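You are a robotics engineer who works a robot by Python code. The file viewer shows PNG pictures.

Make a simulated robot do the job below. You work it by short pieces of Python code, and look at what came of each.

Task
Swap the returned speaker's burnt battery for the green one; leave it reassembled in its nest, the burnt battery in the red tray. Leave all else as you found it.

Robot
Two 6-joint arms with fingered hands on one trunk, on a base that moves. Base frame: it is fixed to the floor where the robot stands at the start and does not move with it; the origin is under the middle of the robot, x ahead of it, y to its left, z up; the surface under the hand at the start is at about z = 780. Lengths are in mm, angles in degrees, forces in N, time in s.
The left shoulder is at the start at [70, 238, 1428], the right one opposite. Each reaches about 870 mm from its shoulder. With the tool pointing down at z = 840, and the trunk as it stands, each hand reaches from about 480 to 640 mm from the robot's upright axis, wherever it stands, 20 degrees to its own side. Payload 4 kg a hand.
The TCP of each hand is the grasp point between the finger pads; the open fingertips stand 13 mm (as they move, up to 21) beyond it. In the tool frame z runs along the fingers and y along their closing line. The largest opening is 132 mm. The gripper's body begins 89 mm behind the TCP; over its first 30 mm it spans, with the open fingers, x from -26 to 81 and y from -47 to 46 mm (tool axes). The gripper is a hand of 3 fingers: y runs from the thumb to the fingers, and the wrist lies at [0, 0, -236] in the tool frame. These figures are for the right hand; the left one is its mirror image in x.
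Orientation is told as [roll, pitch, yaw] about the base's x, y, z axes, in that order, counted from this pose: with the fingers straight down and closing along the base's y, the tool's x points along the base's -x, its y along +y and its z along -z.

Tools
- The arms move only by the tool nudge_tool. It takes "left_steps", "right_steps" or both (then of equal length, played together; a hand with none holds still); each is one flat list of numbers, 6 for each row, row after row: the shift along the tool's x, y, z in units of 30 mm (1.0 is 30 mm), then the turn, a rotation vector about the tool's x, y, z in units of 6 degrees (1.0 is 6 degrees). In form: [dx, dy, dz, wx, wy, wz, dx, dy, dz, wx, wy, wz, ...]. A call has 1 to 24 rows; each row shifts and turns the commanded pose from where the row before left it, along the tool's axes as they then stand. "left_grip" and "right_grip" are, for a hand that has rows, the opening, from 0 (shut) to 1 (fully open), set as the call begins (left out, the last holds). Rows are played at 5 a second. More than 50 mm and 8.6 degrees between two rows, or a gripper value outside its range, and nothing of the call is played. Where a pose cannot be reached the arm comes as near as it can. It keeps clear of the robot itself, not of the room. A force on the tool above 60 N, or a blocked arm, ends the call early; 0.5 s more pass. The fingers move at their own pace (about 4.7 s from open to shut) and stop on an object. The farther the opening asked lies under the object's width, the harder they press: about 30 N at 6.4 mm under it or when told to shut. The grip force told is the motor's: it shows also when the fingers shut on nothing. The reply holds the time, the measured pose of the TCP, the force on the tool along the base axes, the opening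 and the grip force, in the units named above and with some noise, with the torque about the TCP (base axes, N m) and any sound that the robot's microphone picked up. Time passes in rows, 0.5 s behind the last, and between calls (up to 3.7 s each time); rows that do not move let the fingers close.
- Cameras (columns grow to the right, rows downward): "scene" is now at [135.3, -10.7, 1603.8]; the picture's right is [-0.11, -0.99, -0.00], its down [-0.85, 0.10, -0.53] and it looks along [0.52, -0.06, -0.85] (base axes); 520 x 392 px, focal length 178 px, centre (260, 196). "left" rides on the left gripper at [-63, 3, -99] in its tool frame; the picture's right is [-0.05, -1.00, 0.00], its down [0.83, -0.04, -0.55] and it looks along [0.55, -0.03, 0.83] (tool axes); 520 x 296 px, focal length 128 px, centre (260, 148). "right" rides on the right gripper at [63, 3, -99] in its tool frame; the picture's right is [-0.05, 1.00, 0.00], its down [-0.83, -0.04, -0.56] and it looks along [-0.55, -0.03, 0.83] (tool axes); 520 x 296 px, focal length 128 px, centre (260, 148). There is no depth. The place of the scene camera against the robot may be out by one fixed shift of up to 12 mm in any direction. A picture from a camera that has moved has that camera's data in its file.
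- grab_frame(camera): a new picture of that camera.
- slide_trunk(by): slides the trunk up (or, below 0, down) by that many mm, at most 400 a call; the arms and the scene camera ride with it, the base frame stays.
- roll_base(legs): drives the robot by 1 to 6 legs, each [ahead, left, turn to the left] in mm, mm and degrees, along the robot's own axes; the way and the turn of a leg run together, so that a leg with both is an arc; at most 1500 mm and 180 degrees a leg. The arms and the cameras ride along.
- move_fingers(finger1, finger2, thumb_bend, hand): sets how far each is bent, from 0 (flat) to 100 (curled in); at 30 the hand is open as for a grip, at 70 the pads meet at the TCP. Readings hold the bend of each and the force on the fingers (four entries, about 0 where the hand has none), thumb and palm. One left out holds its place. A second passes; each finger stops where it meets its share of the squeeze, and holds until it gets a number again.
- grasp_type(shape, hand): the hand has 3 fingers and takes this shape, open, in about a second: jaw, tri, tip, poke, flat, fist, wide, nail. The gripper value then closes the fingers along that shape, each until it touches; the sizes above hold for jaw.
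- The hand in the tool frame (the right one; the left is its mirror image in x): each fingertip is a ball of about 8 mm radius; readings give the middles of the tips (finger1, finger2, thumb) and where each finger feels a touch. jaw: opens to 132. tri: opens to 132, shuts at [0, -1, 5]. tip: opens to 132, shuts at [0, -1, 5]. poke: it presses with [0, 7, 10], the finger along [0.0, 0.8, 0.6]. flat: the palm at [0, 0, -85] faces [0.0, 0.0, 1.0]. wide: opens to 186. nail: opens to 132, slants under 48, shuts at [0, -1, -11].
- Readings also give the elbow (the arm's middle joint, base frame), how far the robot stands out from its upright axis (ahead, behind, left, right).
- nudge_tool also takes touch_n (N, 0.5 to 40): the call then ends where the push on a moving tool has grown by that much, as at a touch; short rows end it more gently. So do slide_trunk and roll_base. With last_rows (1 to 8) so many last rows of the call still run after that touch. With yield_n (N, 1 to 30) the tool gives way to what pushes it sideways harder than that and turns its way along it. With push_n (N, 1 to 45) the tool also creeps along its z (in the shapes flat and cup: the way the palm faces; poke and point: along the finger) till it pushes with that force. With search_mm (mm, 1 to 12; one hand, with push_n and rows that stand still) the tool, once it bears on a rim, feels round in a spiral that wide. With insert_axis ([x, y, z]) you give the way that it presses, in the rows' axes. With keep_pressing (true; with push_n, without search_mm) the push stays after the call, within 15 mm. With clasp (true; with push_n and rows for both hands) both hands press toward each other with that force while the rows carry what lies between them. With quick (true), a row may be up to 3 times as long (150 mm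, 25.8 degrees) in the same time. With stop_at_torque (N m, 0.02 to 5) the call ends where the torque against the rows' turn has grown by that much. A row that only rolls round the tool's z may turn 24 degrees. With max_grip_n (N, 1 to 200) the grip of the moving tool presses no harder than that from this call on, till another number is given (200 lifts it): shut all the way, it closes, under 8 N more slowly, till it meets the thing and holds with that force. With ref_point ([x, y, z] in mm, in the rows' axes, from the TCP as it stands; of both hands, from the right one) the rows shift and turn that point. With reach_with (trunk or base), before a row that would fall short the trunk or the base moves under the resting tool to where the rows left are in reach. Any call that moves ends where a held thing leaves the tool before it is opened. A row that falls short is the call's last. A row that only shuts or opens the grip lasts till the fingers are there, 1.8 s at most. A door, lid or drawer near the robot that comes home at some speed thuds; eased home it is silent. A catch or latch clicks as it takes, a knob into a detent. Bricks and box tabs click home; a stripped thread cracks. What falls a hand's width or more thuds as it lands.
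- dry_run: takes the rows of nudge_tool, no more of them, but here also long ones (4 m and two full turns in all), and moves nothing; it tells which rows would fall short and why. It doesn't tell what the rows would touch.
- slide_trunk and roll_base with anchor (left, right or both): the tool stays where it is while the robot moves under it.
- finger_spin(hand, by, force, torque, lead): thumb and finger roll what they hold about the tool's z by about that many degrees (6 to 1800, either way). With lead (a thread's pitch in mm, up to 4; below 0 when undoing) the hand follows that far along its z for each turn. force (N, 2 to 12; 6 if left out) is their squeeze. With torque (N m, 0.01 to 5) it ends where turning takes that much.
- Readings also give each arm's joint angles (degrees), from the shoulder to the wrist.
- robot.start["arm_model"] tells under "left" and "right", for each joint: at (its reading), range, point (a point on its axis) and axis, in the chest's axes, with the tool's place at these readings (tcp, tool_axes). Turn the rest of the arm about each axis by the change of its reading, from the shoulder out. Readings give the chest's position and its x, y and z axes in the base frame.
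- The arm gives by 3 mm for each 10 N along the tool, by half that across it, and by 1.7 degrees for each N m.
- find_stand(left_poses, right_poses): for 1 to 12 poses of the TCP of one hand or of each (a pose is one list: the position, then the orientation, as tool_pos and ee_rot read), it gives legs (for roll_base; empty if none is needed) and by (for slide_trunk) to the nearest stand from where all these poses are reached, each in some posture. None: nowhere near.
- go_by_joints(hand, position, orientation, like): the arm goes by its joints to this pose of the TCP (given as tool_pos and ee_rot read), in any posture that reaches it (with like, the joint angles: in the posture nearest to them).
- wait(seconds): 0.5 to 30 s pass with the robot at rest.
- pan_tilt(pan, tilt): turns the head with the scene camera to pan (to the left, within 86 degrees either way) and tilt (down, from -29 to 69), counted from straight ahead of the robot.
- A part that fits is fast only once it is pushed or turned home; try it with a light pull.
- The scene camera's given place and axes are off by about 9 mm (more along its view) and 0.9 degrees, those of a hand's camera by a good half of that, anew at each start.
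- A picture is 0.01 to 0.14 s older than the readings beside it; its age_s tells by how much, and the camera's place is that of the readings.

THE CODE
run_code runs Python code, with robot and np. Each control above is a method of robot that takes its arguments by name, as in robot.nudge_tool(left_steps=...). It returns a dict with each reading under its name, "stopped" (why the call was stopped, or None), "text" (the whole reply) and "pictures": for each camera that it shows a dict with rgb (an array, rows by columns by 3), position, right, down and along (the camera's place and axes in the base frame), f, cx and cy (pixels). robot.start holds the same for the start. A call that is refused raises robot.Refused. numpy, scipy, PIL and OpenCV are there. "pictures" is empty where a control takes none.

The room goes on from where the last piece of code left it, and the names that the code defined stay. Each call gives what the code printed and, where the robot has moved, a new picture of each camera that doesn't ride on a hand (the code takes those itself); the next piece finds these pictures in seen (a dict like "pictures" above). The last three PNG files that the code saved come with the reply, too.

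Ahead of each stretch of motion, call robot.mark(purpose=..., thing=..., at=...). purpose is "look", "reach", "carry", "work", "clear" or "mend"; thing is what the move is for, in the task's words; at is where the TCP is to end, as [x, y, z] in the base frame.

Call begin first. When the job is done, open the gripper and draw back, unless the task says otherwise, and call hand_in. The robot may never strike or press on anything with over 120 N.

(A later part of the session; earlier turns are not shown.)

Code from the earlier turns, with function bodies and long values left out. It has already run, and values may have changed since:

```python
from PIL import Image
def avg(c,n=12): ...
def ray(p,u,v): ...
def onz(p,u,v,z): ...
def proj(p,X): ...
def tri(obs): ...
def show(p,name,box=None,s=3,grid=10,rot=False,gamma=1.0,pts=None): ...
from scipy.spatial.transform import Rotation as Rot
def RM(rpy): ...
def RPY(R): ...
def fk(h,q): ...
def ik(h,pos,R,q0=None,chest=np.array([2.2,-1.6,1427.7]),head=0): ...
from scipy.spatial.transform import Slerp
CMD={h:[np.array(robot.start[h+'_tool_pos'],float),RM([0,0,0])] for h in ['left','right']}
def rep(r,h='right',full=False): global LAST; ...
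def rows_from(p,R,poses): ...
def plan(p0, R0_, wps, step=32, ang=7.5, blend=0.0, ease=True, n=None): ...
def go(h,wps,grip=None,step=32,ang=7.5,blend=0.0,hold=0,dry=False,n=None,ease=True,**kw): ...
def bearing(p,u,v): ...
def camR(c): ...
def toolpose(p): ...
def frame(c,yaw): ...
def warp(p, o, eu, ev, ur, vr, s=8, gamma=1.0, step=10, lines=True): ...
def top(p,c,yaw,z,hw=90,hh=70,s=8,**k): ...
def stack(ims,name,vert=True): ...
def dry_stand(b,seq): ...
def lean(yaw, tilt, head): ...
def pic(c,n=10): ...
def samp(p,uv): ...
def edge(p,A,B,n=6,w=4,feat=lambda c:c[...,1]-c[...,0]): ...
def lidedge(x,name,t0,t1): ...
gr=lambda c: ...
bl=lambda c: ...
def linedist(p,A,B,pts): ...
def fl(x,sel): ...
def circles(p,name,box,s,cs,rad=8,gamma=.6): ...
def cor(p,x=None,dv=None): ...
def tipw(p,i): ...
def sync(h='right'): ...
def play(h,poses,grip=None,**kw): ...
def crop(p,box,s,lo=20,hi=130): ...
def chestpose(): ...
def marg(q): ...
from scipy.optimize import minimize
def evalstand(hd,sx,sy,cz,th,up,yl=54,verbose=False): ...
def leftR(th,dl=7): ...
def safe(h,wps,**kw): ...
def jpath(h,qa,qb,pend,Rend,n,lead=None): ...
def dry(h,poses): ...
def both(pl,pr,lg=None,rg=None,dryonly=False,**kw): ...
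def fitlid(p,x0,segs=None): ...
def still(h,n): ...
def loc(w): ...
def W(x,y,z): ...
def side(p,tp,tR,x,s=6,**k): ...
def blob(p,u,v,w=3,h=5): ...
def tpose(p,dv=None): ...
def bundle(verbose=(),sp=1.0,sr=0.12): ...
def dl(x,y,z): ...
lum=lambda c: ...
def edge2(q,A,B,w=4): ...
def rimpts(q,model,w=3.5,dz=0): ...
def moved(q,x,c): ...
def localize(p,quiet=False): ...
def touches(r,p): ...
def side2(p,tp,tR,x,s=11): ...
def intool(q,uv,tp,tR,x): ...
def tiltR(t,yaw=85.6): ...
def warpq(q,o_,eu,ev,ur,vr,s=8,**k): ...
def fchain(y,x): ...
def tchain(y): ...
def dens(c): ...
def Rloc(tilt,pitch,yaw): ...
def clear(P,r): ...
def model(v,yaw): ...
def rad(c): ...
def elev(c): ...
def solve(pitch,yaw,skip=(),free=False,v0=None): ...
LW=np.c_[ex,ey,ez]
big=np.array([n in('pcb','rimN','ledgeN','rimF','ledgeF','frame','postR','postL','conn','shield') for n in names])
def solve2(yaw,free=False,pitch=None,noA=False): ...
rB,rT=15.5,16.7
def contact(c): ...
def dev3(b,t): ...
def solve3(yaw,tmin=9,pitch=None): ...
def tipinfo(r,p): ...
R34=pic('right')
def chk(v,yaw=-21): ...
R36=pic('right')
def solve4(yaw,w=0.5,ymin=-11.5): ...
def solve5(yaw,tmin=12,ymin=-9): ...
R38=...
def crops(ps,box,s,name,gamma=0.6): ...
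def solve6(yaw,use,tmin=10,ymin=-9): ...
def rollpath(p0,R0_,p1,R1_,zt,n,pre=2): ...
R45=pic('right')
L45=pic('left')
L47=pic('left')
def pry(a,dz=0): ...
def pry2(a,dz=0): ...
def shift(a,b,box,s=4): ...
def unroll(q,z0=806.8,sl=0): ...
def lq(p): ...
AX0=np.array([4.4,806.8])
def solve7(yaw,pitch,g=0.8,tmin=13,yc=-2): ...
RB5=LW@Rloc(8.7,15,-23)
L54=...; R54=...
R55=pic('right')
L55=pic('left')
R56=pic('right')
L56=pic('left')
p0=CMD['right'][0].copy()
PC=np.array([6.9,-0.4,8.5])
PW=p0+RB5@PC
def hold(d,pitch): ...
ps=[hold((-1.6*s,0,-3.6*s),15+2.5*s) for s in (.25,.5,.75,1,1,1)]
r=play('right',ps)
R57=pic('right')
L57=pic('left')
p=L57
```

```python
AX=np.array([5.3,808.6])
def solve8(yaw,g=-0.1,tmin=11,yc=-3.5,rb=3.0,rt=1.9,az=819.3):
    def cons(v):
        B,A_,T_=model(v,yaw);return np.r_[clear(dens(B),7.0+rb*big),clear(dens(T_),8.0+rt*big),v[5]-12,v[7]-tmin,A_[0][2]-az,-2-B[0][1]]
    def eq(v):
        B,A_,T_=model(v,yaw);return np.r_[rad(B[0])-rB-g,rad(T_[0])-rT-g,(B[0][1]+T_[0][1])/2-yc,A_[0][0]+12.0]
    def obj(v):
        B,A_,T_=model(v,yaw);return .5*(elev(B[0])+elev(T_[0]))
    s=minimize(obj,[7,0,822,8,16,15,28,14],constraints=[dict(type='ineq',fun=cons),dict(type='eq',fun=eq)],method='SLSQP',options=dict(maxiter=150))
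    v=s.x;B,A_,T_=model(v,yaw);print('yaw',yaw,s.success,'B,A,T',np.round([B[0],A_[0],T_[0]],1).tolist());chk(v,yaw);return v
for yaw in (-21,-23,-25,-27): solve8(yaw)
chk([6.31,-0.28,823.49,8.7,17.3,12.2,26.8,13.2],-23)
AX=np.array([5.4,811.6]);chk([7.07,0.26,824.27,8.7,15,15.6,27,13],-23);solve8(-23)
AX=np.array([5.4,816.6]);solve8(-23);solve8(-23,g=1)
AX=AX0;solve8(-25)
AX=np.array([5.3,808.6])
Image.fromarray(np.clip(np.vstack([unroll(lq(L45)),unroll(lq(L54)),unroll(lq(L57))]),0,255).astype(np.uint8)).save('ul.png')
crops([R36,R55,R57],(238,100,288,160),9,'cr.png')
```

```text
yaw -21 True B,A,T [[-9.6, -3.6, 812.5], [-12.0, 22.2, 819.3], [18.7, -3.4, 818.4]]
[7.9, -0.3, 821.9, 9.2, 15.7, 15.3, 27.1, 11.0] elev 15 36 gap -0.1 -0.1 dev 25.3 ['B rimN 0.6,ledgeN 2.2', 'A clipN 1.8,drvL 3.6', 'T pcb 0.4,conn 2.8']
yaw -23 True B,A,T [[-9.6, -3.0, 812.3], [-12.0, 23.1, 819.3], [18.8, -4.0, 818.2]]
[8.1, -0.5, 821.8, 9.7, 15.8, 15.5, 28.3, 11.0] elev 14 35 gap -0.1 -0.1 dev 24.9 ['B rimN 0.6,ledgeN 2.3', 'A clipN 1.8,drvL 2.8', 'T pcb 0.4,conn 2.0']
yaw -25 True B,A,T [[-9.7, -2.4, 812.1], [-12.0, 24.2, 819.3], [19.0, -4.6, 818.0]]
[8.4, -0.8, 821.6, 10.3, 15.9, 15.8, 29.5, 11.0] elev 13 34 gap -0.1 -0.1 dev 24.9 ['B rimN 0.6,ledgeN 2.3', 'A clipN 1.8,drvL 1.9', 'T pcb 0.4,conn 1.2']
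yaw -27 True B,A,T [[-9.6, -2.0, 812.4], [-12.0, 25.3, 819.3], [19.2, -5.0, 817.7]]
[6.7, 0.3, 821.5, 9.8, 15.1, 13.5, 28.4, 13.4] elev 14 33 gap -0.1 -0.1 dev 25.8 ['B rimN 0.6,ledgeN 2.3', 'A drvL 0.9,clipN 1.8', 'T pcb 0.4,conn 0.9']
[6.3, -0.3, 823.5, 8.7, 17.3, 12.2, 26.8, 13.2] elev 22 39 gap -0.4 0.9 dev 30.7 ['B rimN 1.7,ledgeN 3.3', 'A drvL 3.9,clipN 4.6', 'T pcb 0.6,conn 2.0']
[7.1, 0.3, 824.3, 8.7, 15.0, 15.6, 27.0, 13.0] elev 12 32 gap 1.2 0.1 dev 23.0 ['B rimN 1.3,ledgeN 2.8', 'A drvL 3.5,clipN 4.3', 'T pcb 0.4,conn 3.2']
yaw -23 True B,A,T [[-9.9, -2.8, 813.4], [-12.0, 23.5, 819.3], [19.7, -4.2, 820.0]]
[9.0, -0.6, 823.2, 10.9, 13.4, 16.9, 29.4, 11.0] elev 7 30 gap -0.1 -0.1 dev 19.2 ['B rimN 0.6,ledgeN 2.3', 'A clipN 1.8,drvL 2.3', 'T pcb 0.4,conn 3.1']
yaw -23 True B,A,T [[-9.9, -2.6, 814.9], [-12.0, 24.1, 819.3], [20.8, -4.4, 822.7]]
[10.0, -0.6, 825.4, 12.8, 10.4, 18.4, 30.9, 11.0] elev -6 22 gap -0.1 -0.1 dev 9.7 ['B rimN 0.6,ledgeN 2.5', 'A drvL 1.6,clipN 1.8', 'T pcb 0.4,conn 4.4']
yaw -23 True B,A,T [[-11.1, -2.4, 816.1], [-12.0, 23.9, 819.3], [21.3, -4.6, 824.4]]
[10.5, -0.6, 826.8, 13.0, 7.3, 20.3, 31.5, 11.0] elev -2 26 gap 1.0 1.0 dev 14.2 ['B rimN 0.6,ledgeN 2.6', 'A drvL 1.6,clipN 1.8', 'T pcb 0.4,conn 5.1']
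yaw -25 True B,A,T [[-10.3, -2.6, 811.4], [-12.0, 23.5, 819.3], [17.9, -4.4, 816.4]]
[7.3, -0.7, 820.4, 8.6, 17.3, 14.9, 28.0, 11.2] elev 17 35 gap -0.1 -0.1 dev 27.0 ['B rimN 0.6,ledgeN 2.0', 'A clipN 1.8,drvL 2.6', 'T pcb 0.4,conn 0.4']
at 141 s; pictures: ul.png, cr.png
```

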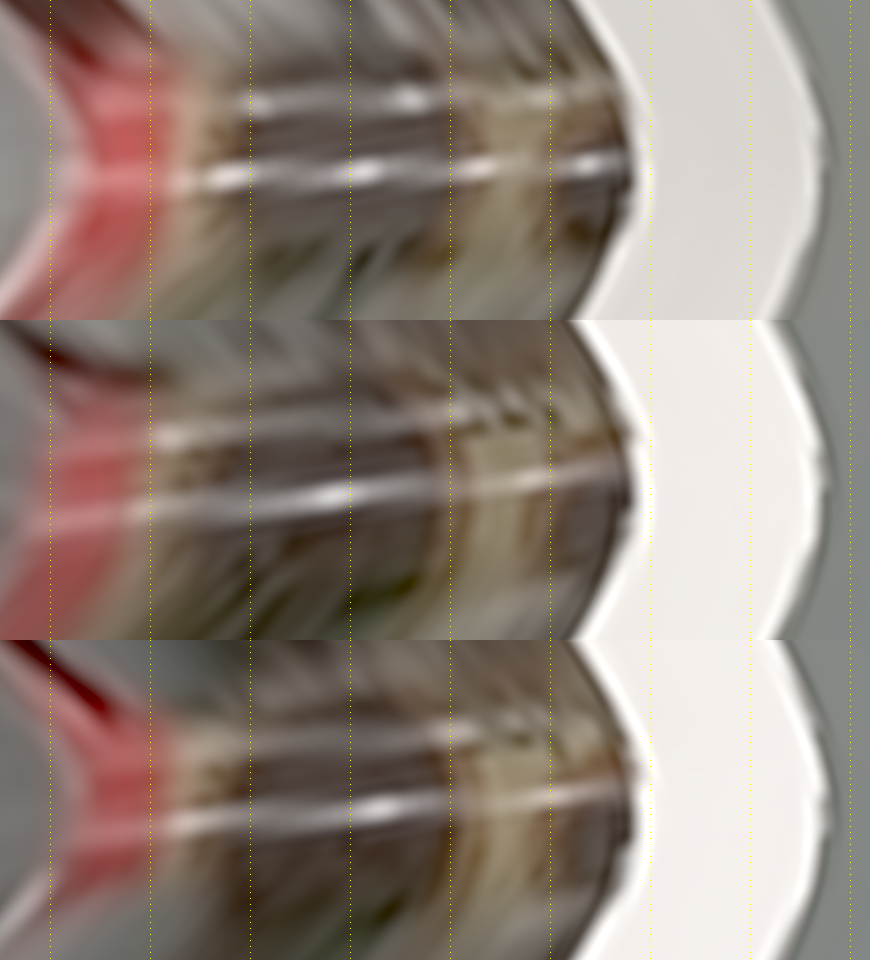

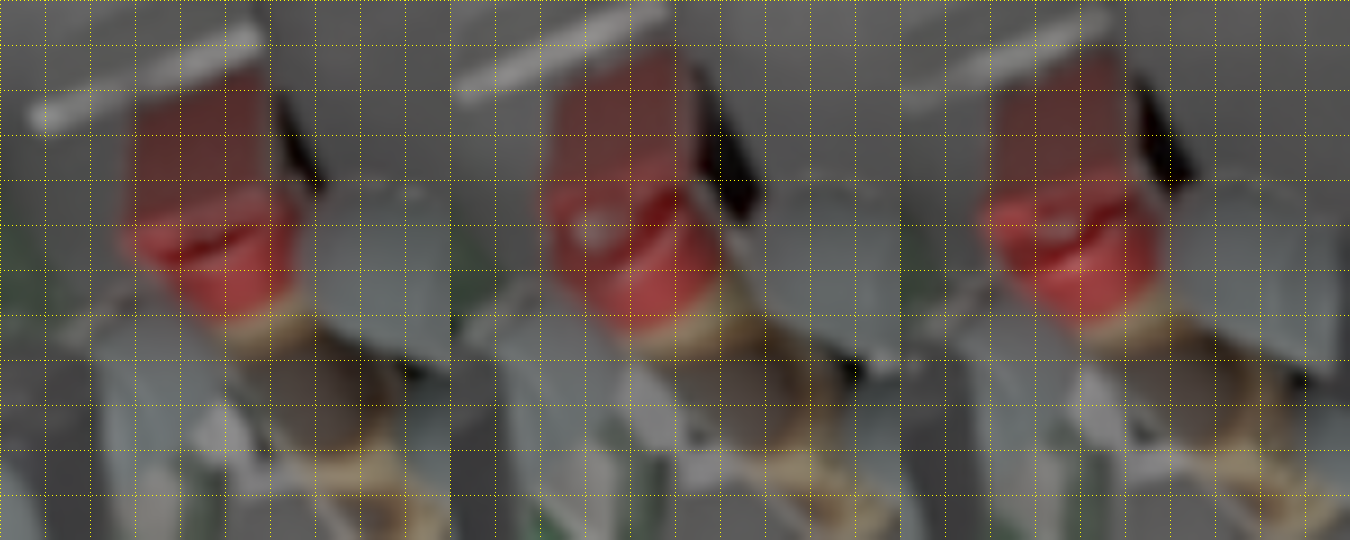

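```python
ps=[hold((x,-0.1,z),pi_) for x,z,pi_ in ((-1.1,-2.4,17.5),(-0.8,-1.0,17.8),(-0.8,0.2,18.1),(-0.8,1.3,18.4),(-0.8,2.2,18.5),(-0.8,2.2,18.5),(-0.8,2.2,18.5))]
r=play('right',ps)
R58=pic('right');localize(R58);tipinfo(r,R58);touches(r,R58)
L58=pic('left');show(L58,'l58.png',(200,50,340,160),6)
Image.fromarray(np.clip(np.vstack([unroll(lq(L45)),unroll(lq(L57)),unroll(lq(L58))]),0,255).astype(np.uint8)).save('ul.png')
crops([R55,R57,R58],(238,100,288,165),9,'cr.png')
p=L58;print('red',shift(L57,p,(260,109,271,117)),'mid',shift(L57,p,(257,126,268,135)))
```

```text
t 142.8 stopped: None
   tool_pos=[519.3, -159.3, 827.3] | ee_rot=[-0.1, -20.1, 60.7] | contact_force=[0.4, 0.3, 0.8] | torque=[0.0, 0.05, -0.02] | finger_gap=9.7 | grip_force=2.4 | finger forces=[2.4, 0.1, 0.1, 0.0, 2.5, 0.1] | fingertips=[[12.1, 10.9, 7.0], [-11.9, 26.8, 6.5], [0.6, -10.9, 5.1]] | joint angles=[29.0, -1.0, 0.0, 81.8, 16.6, -99.8, -145.7]
   > left_mean force: [-0.14, -0.06, -0.15]
   > left_touch: [[-10.5, 54.7, 4.7], [12.2, 56.7, 5.3], [0.1, -52.8, 5.1]]
   > right_mean force: [-0.12, -0.22, 0.8]
   > right_touch: [[10.0, 5.9, 9.9], -, [4.1, -6.0, 9.1]]
   > right joints allow a turn about the tool's z of: [310.0, -20.0]
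cam tool [ 520.3 -158.5  827.7] [-0.26, -20.27, 60.75] minus reading [1.  0.8 0.4] minus cmd [0.6 1.9 1. ]
tcp local [5.77, 0.26, 826.41] rpy [-0.46, -19.95, 60.81] n 63 med 0.12 shift [-1.06, -1.11, -1.25, -0.38, -0.01, -0.01] cmd local [  6.3  -0.5 826.7]
  B [ -7.8  -3.4 815.6] elev 28 gap -0.6
  A [-13.   23.6 824.2] elev 40 gap 8.5
  T [ 16.2  -3.2 821.5] elev 50 gap 0.2
  touch local [ -2.   -2.8 813.6]
  touch local [ 11.   -3.  816.5]
red [-0.1, -0.01, 0.86] mid [-0.04, -0.24, 0.99]
at 143 s; pictures: scene, l58.png, ul.png, cr.png
```

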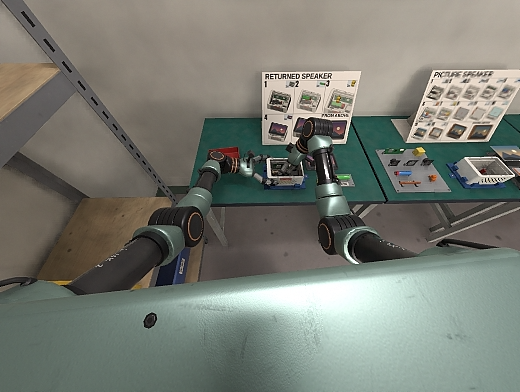

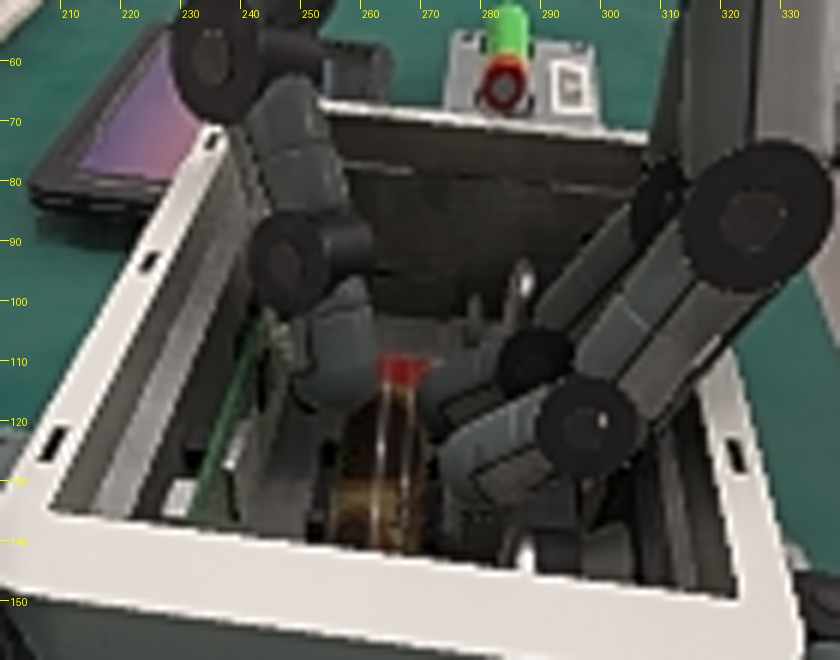

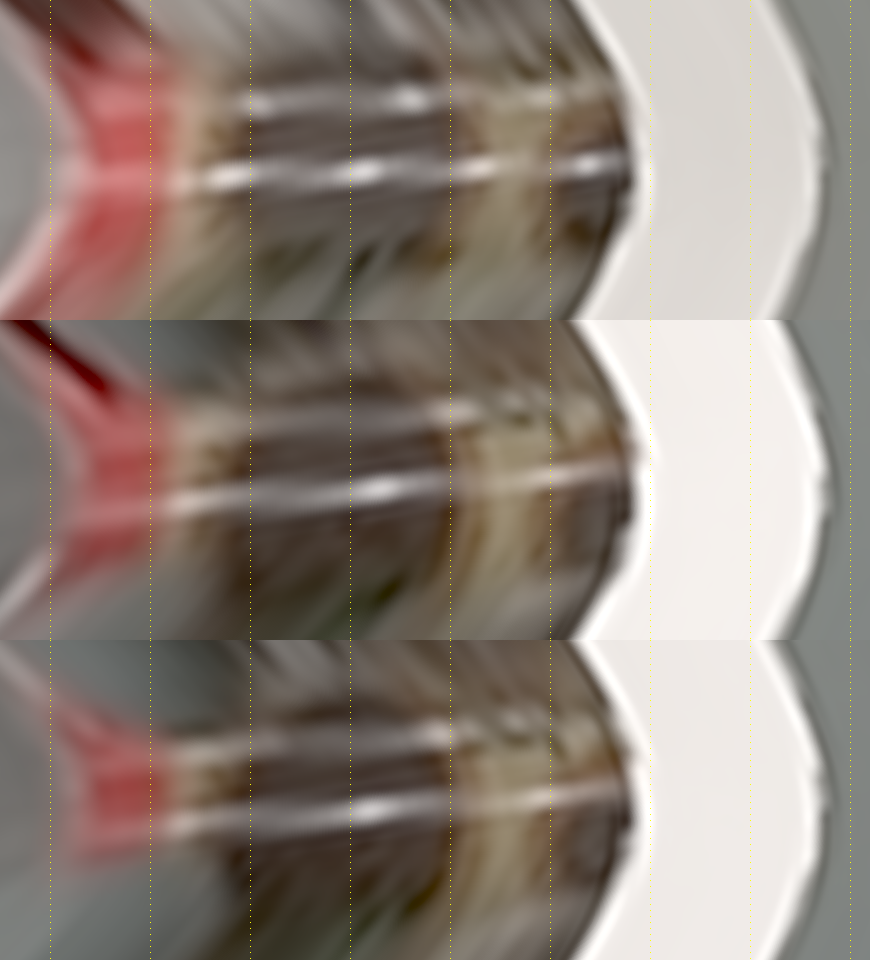

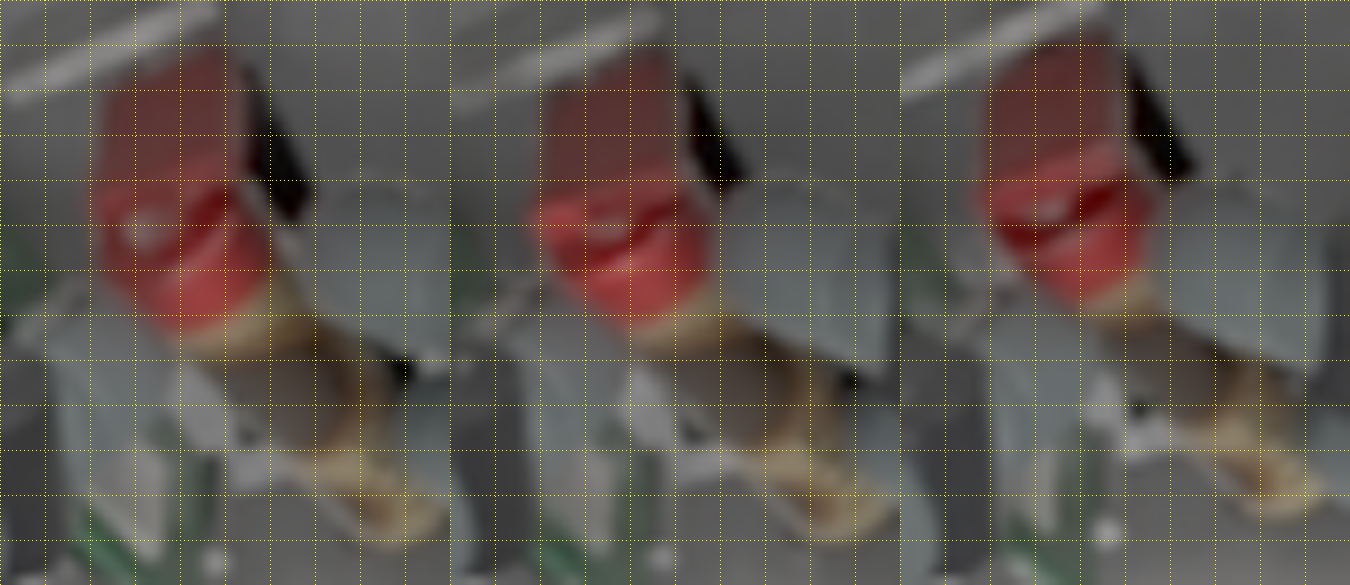

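```python
Image.fromarray(np.clip(np.vstack([unroll(p['q'])[60:280] for p in (R34,R38,R54,R57,R58)]),0,255).astype(np.uint8)).save('ur.png')
for p in (R34,R38,R54,R57,R58): print(loc(p['q']['position']))
for n in ('R17','R18','R21','R22','R23','R25','R26'):
    p=globals()[n];print(n,loc(p['position']),RPY(p['tR']))
show(R45,'a.png',(215,60,265,145),12,gamma=.5)
```

```text
[-30.7 -84.1 903.6]
[-36.5 -76.6 908. ]
[-33.7 -81.  924.8]
[-34.7 -85.8 902.6]
[-35.4 -86.5 903.9]
R17 [  82.3 -116.5  895.9] [  0.7  -0.1 -94.6]
R18 [  1.4 -42.6 964.8] [-0.2 -0.2 85.3]
R21 [  3.  -43.3 940. ] [-0.3 -0.3 85.2]
R22 [ -53.1 -209.5  915.8] [-0.4 -0.4 74.1]
R23 [ -51.7 -209.6  905.7] [-0.4 -0.5 74.1]
R25 [-16.  -55.3 939.4] [-8.1 -0.5 84.1]
R26 [-17.8 -86.9 898.8] [ -3.6 -20.5  77.9]
at 143 s; pictures: ur.png, a.png
```

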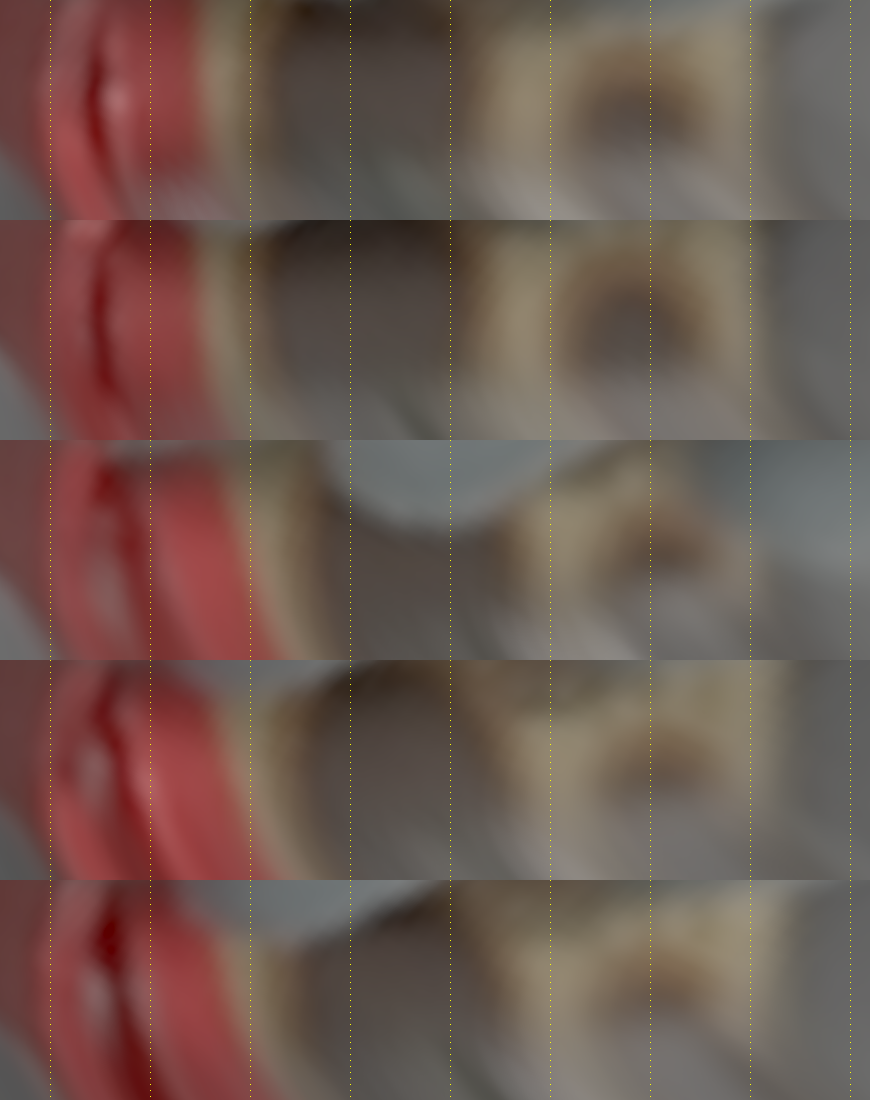

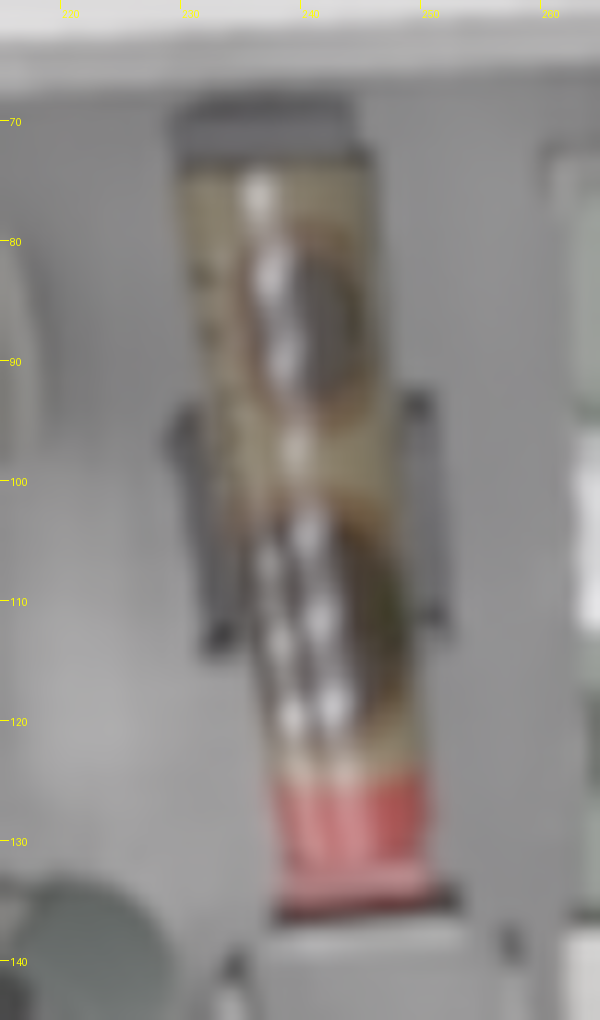

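```python
AX=np.array([4.8,808.5])
chk([7.7,1.5,822.2,8,15.5,15,26.8,10.7],-21);print([c[0] for c in model(np.array([7.7,1.5,822.2,8,15.5,15,26.8,10.7]),-21)])
RB6=LW@Rloc(8,15.5,-21)
off=CMD['right'][0]-R58['tp2']+dl(0,0,0.4)
p0,R0_=CMD['right'];pt=W(7.7,1.5,821.8)+off*[0.6,0.6,1]
sl=Slerp([0,1],Rot.from_matrix(np.array([R0_,RB6])))
ps=[(np.r_[(p0+(pt-p0)*s)[:2],p0[2]+(pt[2]-p0[2])*h],sl(s).as_matrix()) for s,h in((.5,.1),(1,.4),(1,.65),(1,.85),(1,1))]
if dry('right',ps):
    robot.mark(purpose='mend',thing='burnt battery',at=pt.tolist())
    r=robot.move_fingers(finger1=65.8,thumb_bend=69,hand='right');rep(r)
    r=play('right',ps,max_grip_n=30)
    R59=pic('right');localize(R59);tipinfo(r,R59);touches(r,R59)
    L59=pic('left');show(L59,'l59.png',(200,50,340,160),6);show(R59,'r59.png',(190,70,370,200),5)
```

```text
[7.7, 1.5, 822.2, 8.0, 15.5, 15.0, 26.8, 10.7] elev 18 37 gap -0.3 -0.0 dev 27.2 ['B rimN 1.6,ledgeN 2.9', 'A clipN 2.4,drvL 2.5', 'T pcb 0.5,clipF 4.0']
[array([ -9.7,  -2. , 813.1]), array([-12.1,  23.7, 819.9]), array([ 18.2,  -1.4, 818.4])]
5 rows; max 1.7 mm 2.0 deg; every row is in reach
right fingertips at the last pose, as now bent (base frame): [[507.0, -162.0, 813.0], [503.0, -134.0, 820.0], [531.0, -162.0, 818.0]]
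t 144.1 stopped: None
   tool_pos=[519.7, -159.3, 827.3] | ee_rot=[-0.2, -20.1, 60.7] | contact_force=[0.3, 0.1, 0.0] | torque=[0.0, -0.01, 0.03] | finger_gap=14.0 | grip_force=0.2 | finger forces=[0.0, 0.0, 0.0, 0.1, 0.9, 0.0] | fingertips=[[12.0, 16.6, 4.4], [-11.9, 26.8, 6.5], [0.0, -10.6, 4.2]] | joint angles=[29.0, -1.0, 0.0, 81.8, 16.6, -99.7, -145.7]
   > left_mean force: [-0.24, 0.19, 0.07]
   > left_touch: [[-11.0, 55.1, 4.7], [12.0, 56.0, 5.4], [0.6, -53.6, 4.8]]
   > right_mean force: [0.08, -0.03, 0.38]
   > right_touch: [-, -, [4.6, -4.9, 8.1]]
t 145.6 stopped: None
   tool_pos=[520.0, -158.0, 822.0] | ee_rot=[-1.3, -17.4, 62.9] | contact_force=[0.7, -0.6, 0.4] | torque=[-0.01, 0.02, 0.05] | finger_gap=13.7 | grip_force=1.3 | finger forces=[1.2, 0.0, 0.0, 0.0, 1.8, 0.0] | fingertips=[[12.6, 15.8, 6.0], [-11.9, 26.8, 6.5], [0.2, -10.3, 1.9]] | joint angles=[30.1, -2.7, 0.0, 80.1, 12.4, -100.2, -148.2]
   > left_touch: [[-11.4, 54.4, 5.0], [12.3, 56.8, 5.1], [-0.1, -53.1, 5.0]]
   > right_touch: [[7.7, 14.7, 12.5], -, [3.0, -4.8, 6.3]]
   > right joints allow a turn about the tool's z of: [320.0, -20.0]
cam tool [ 521.9 -156.8  825.4] [-1.48, -17.23, 62.93] minus reading [1.9 1.2 3.4] minus cmd [0.3 2.2 2.9]
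tcp local [7.97, 1.96, 822.92] rpy [-1.41, -17.16, 63.01] n 62 med 0.12 shift [-0.25, -1.34, -2.5, -0.04, 0.09, 0.1] cmd local [  8.    1.1 822.5]
  B [-10.4  -1.5 813.1] elev 17 gap 0.3
  A [-11.6  24.5 819.6] elev 34 gap 4.3
  T [ 17.7  -1.7 821.3] elev 45 gap 1.4
  touch local [ -6.7   4.1 808.4]
  touch local [ 12.2  -0.9 816.1]
at 146 s; pictures: scene, l59.png, r59.png
```

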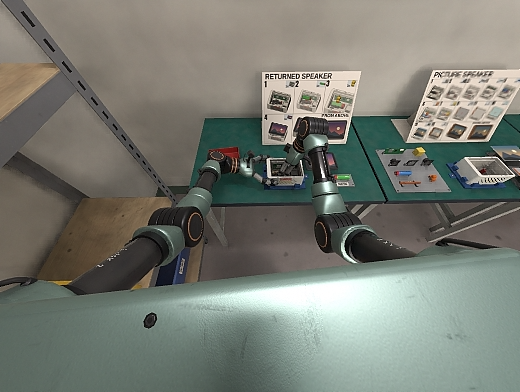

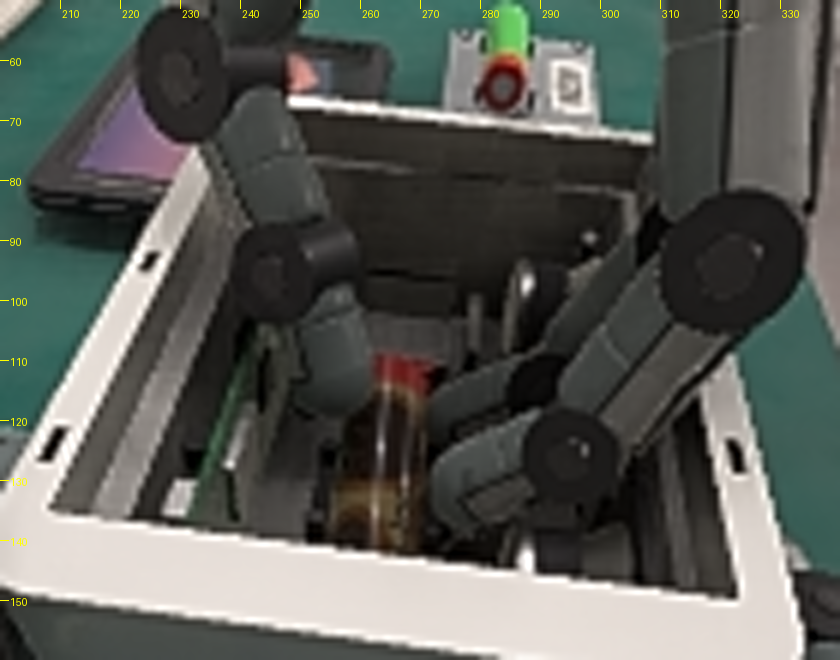

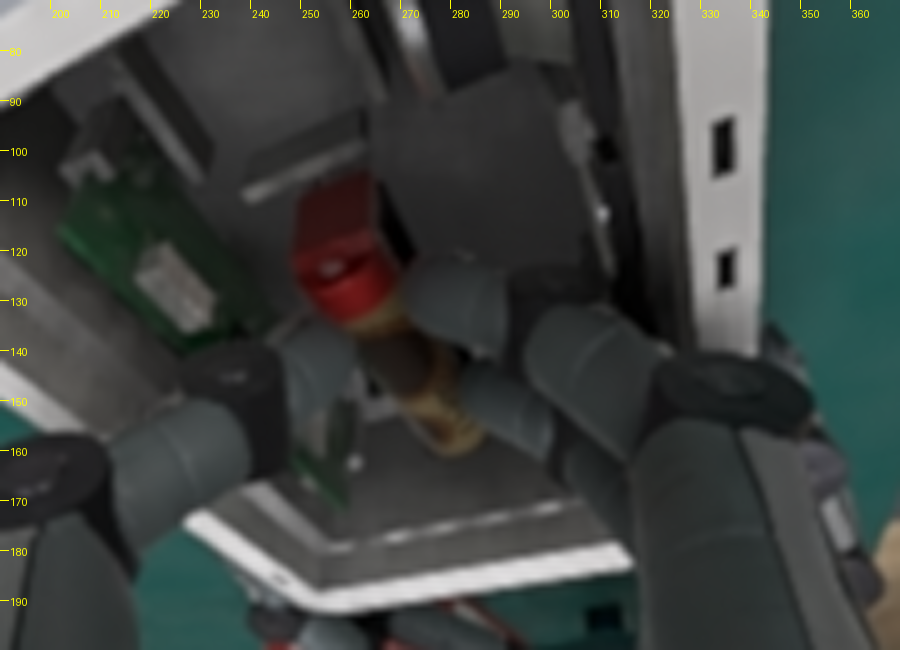

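```python
p0=CMD['right'][0].copy()
ps=[(p0+dl(0,y,z),RB6) for y,z in((-1.2,0),(-2.2,-0.8),(-2.4,-1.8))]
r=play('right',ps)
r=robot.move_fingers(finger1=76,thumb_bend=75.5,hand='right');rep(r)
R60=pic('right');localize(R60);tipinfo(r,R60);touches(r,R60)
L60=pic('left');show(L60,'l60.png',(200,50,340,160),6);show(R60,'r60.png',(190,70,370,200),5)
p=L60;print('red',shift(L57,p,(260,109,271,117)),'mid',shift(L57,p,(257,126,268,135)))
```

```text
t 146.7 stopped: None
   tool_pos=[522.4, -160.2, 820.2] | ee_rot=[-1.1, -17.2, 62.8] | contact_force=[0.0, 0.0, 3.5] | torque=[-0.02, 0.06, -0.07] | finger_gap=16.3 | grip_force=2.3 | finger forces=[1.9, 0.0, 0.0, 0.0, 2.2, 0.1] | fingertips=[[11.7, 15.4, 6.1], [-11.9, 26.8, 6.5], [0.1, -13.2, 0.4]] | joint angles=[29.9, -2.3, 0.0, 80.0, 12.7, -100.1, -148.2]
   > left_touch: [[-11.3, 55.5, 4.6], [11.8, 56.0, 5.1], [0.4, -52.4, 4.5]]
   > right_touch: [[16.2, 47.2, -27.5], -, [-0.7, -26.6, -5.0]]
   > right joints allow a turn about the tool's z of: [320.0, -20.0]
t 147.7 stopped: None
   tool_pos=[523.2, -161.3, 821.7] | ee_rot=[-1.6, -17.2, 63.2] | contact_force=[2.9, -2.6, 5.0] | torque=[-0.07, 0.02, -0.01] | finger_gap=7.6 | grip_force=13.1 | finger forces=[10.8, 0.0, 0.0, 0.0, 15.0, 0.1] | fingertips=[[11.7, 15.4, 6.1], [-11.9, 26.8, 6.5], [-0.2, -4.1, 3.4]] | joint angles=[30.2, -2.2, 0.0, 79.9, 12.7, -100.1, -148.7]
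   > left_mean force: [-0.4, 0.47, 0.11]
   > left_touch: [[-11.0, 54.9, 5.3], [13.8, 57.2, 6.7], [-0.3, -52.9, 5.1]]
   > right_mean force: [1.37, -1.3, 3.96]
   > right_touch: [[9.6, 12.6, 11.1], -, [3.0, -2.0, 9.3]]
cam tool [ 523.8 -160.6  824. ] [-1.7, -17.19, 63.35] minus reading [0.6 0.7 2.3] minus cmd [2.4 0.7 3.3]
tcp local [9.63, -2.42, 822.73] rpy [-1.67, -17.12, 63.61] n 62 med 0.13 shift [-0.92, -1.96, -1.24, -0.05, 0.06, 0.27] cmd local [  8.   -1.3 820.7]
  B [ -7.9  -5.4 813. ] elev 20 gap -2.0
  A [-10.1  20.  819.3] elev 36 gap 2.9
  T [ 14.   -2.9 819.7] elev 51 gap -2.3
  touch local [ -3.9  -3.3 808.9]
  touch local [ 11.7  -3.4 813. ]
red [-0.18, 2.11, 0.52] mid [-0.07, 0.31, 0.95]
at 148 s; pictures: scene, l60.png, r60.png
```

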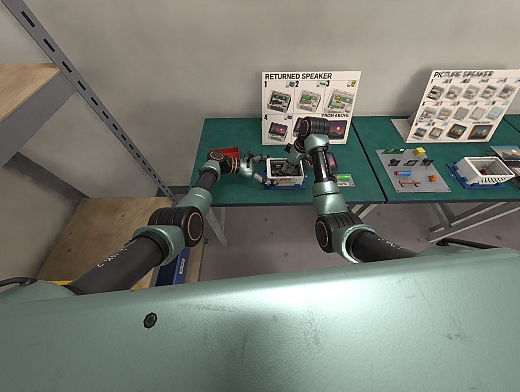

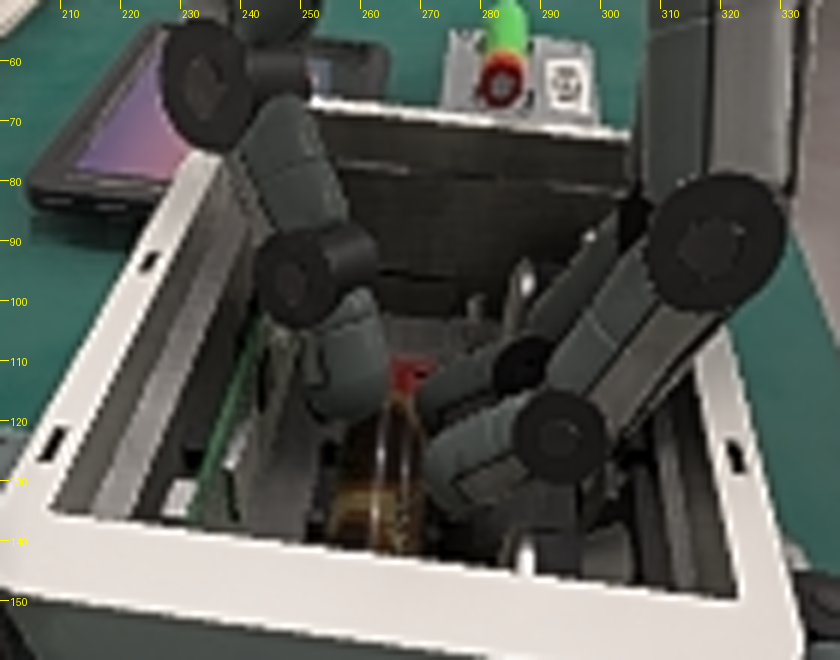

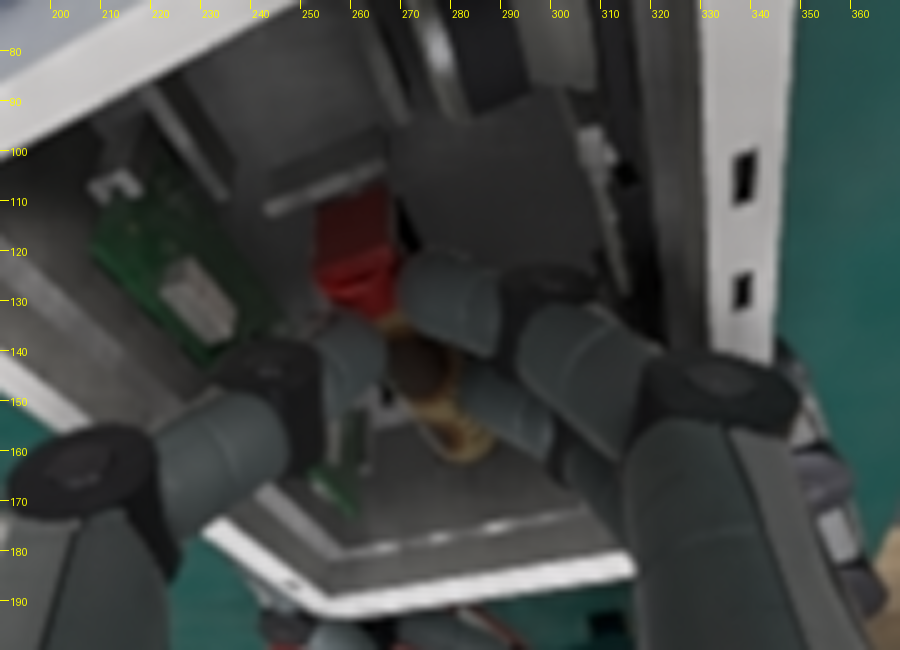

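```python
p0=CMD['right'][0].copy()
ps=[(p0+dl(x,y,z),RB6) for x,y,z in((0.8,-0.8,1.0),(1.4,-1.6,2.6),(1.6,-2.0,4.4),(1.6,-2.0,6.2),(1.6,-2.0,8),(1.6,-2.0,8),(1.6,-2.0,8))]
robot.mark(purpose='work',thing='burnt battery',at=ps[-1][0].tolist())
r=play('right',ps)
R61=pic('right');localize(R61);tipinfo(r,R61);touches(r,R61)
L61=pic('left');show(L61,'l61.png',(200,50,340,160),6);show(R61,'r61.png',(190,70,370,200),5)
Image.fromarray(np.clip(np.vstack([unroll(lq(L45)),unroll(lq(L60)),unroll(lq(L61))]),0,255).astype(np.uint8)).save('ul.png')
```

```text
t 149.2 stopped: stopped in row 7 (right hand): the held thing left the tool; the commanded pose is now the measured one
   tool_pos=[521.6, -162.7, 830.6] | ee_rot=[-1.2, -17.2, 63.3] | contact_force=[0.0, 0.2, 0.6] | torque=[-0.01, 0.01, -0.04] | finger_gap=0.0 | grip_force=0.1 | finger forces=[0.0, 0.0, 0.0, 0.0, 0.0, 0.0] | fingertips=[[12.5, 7.0, 2.2], [-11.9, 26.8, 6.5], [-0.3, 2.6, 0.8]] | joint angles=[30.6, -1.9, 0.0, 80.5, 13.1, -101.3, -148.4]
   > left_mean force: [-0.22, 0.22, -0.08]
   > left_touch: [[-11.1, 55.1, 4.8], [11.4, 56.3, 5.4], [0.6, -52.6, 5.1]]
   > right_mean force: [-0.91, 0.18, 0.29]
   > right joints allow a turn about the tool's z of: [320.0, -20.0]
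   > stopped in row 7 (right hand): the held thing left the tool; the commanded pose is now the measured one
sync [ 522.7 -162.   829.6] [-1.23, -17.28, 63.28]
cam tool [ 522.7 -162.   829.6] [-1.23, -17.28, 63.28] minus reading [ 1.1  0.7 -1. ] minus cmd [0. 0. 0.]
tcp local [8.24, -3.27, 828.77] rpy [-1.42, -16.92, 63.45] n 65 med 0.11 shift [-1.29, -1.31, -0.8, -0.4, 0.0, 0.11] cmd local [  9.4  -1.9 829.6]
  B [ -2.4 -11.1 822.9] elev 63 gap 0.6
  A [-11.5  19.1 825.4] elev 46 gap 7.9
  T [  6.1  -1.8 828. ] elev 86 gap 2.9
at 149 s; pictures: scene, l61.png, r61.png, ul.png
```

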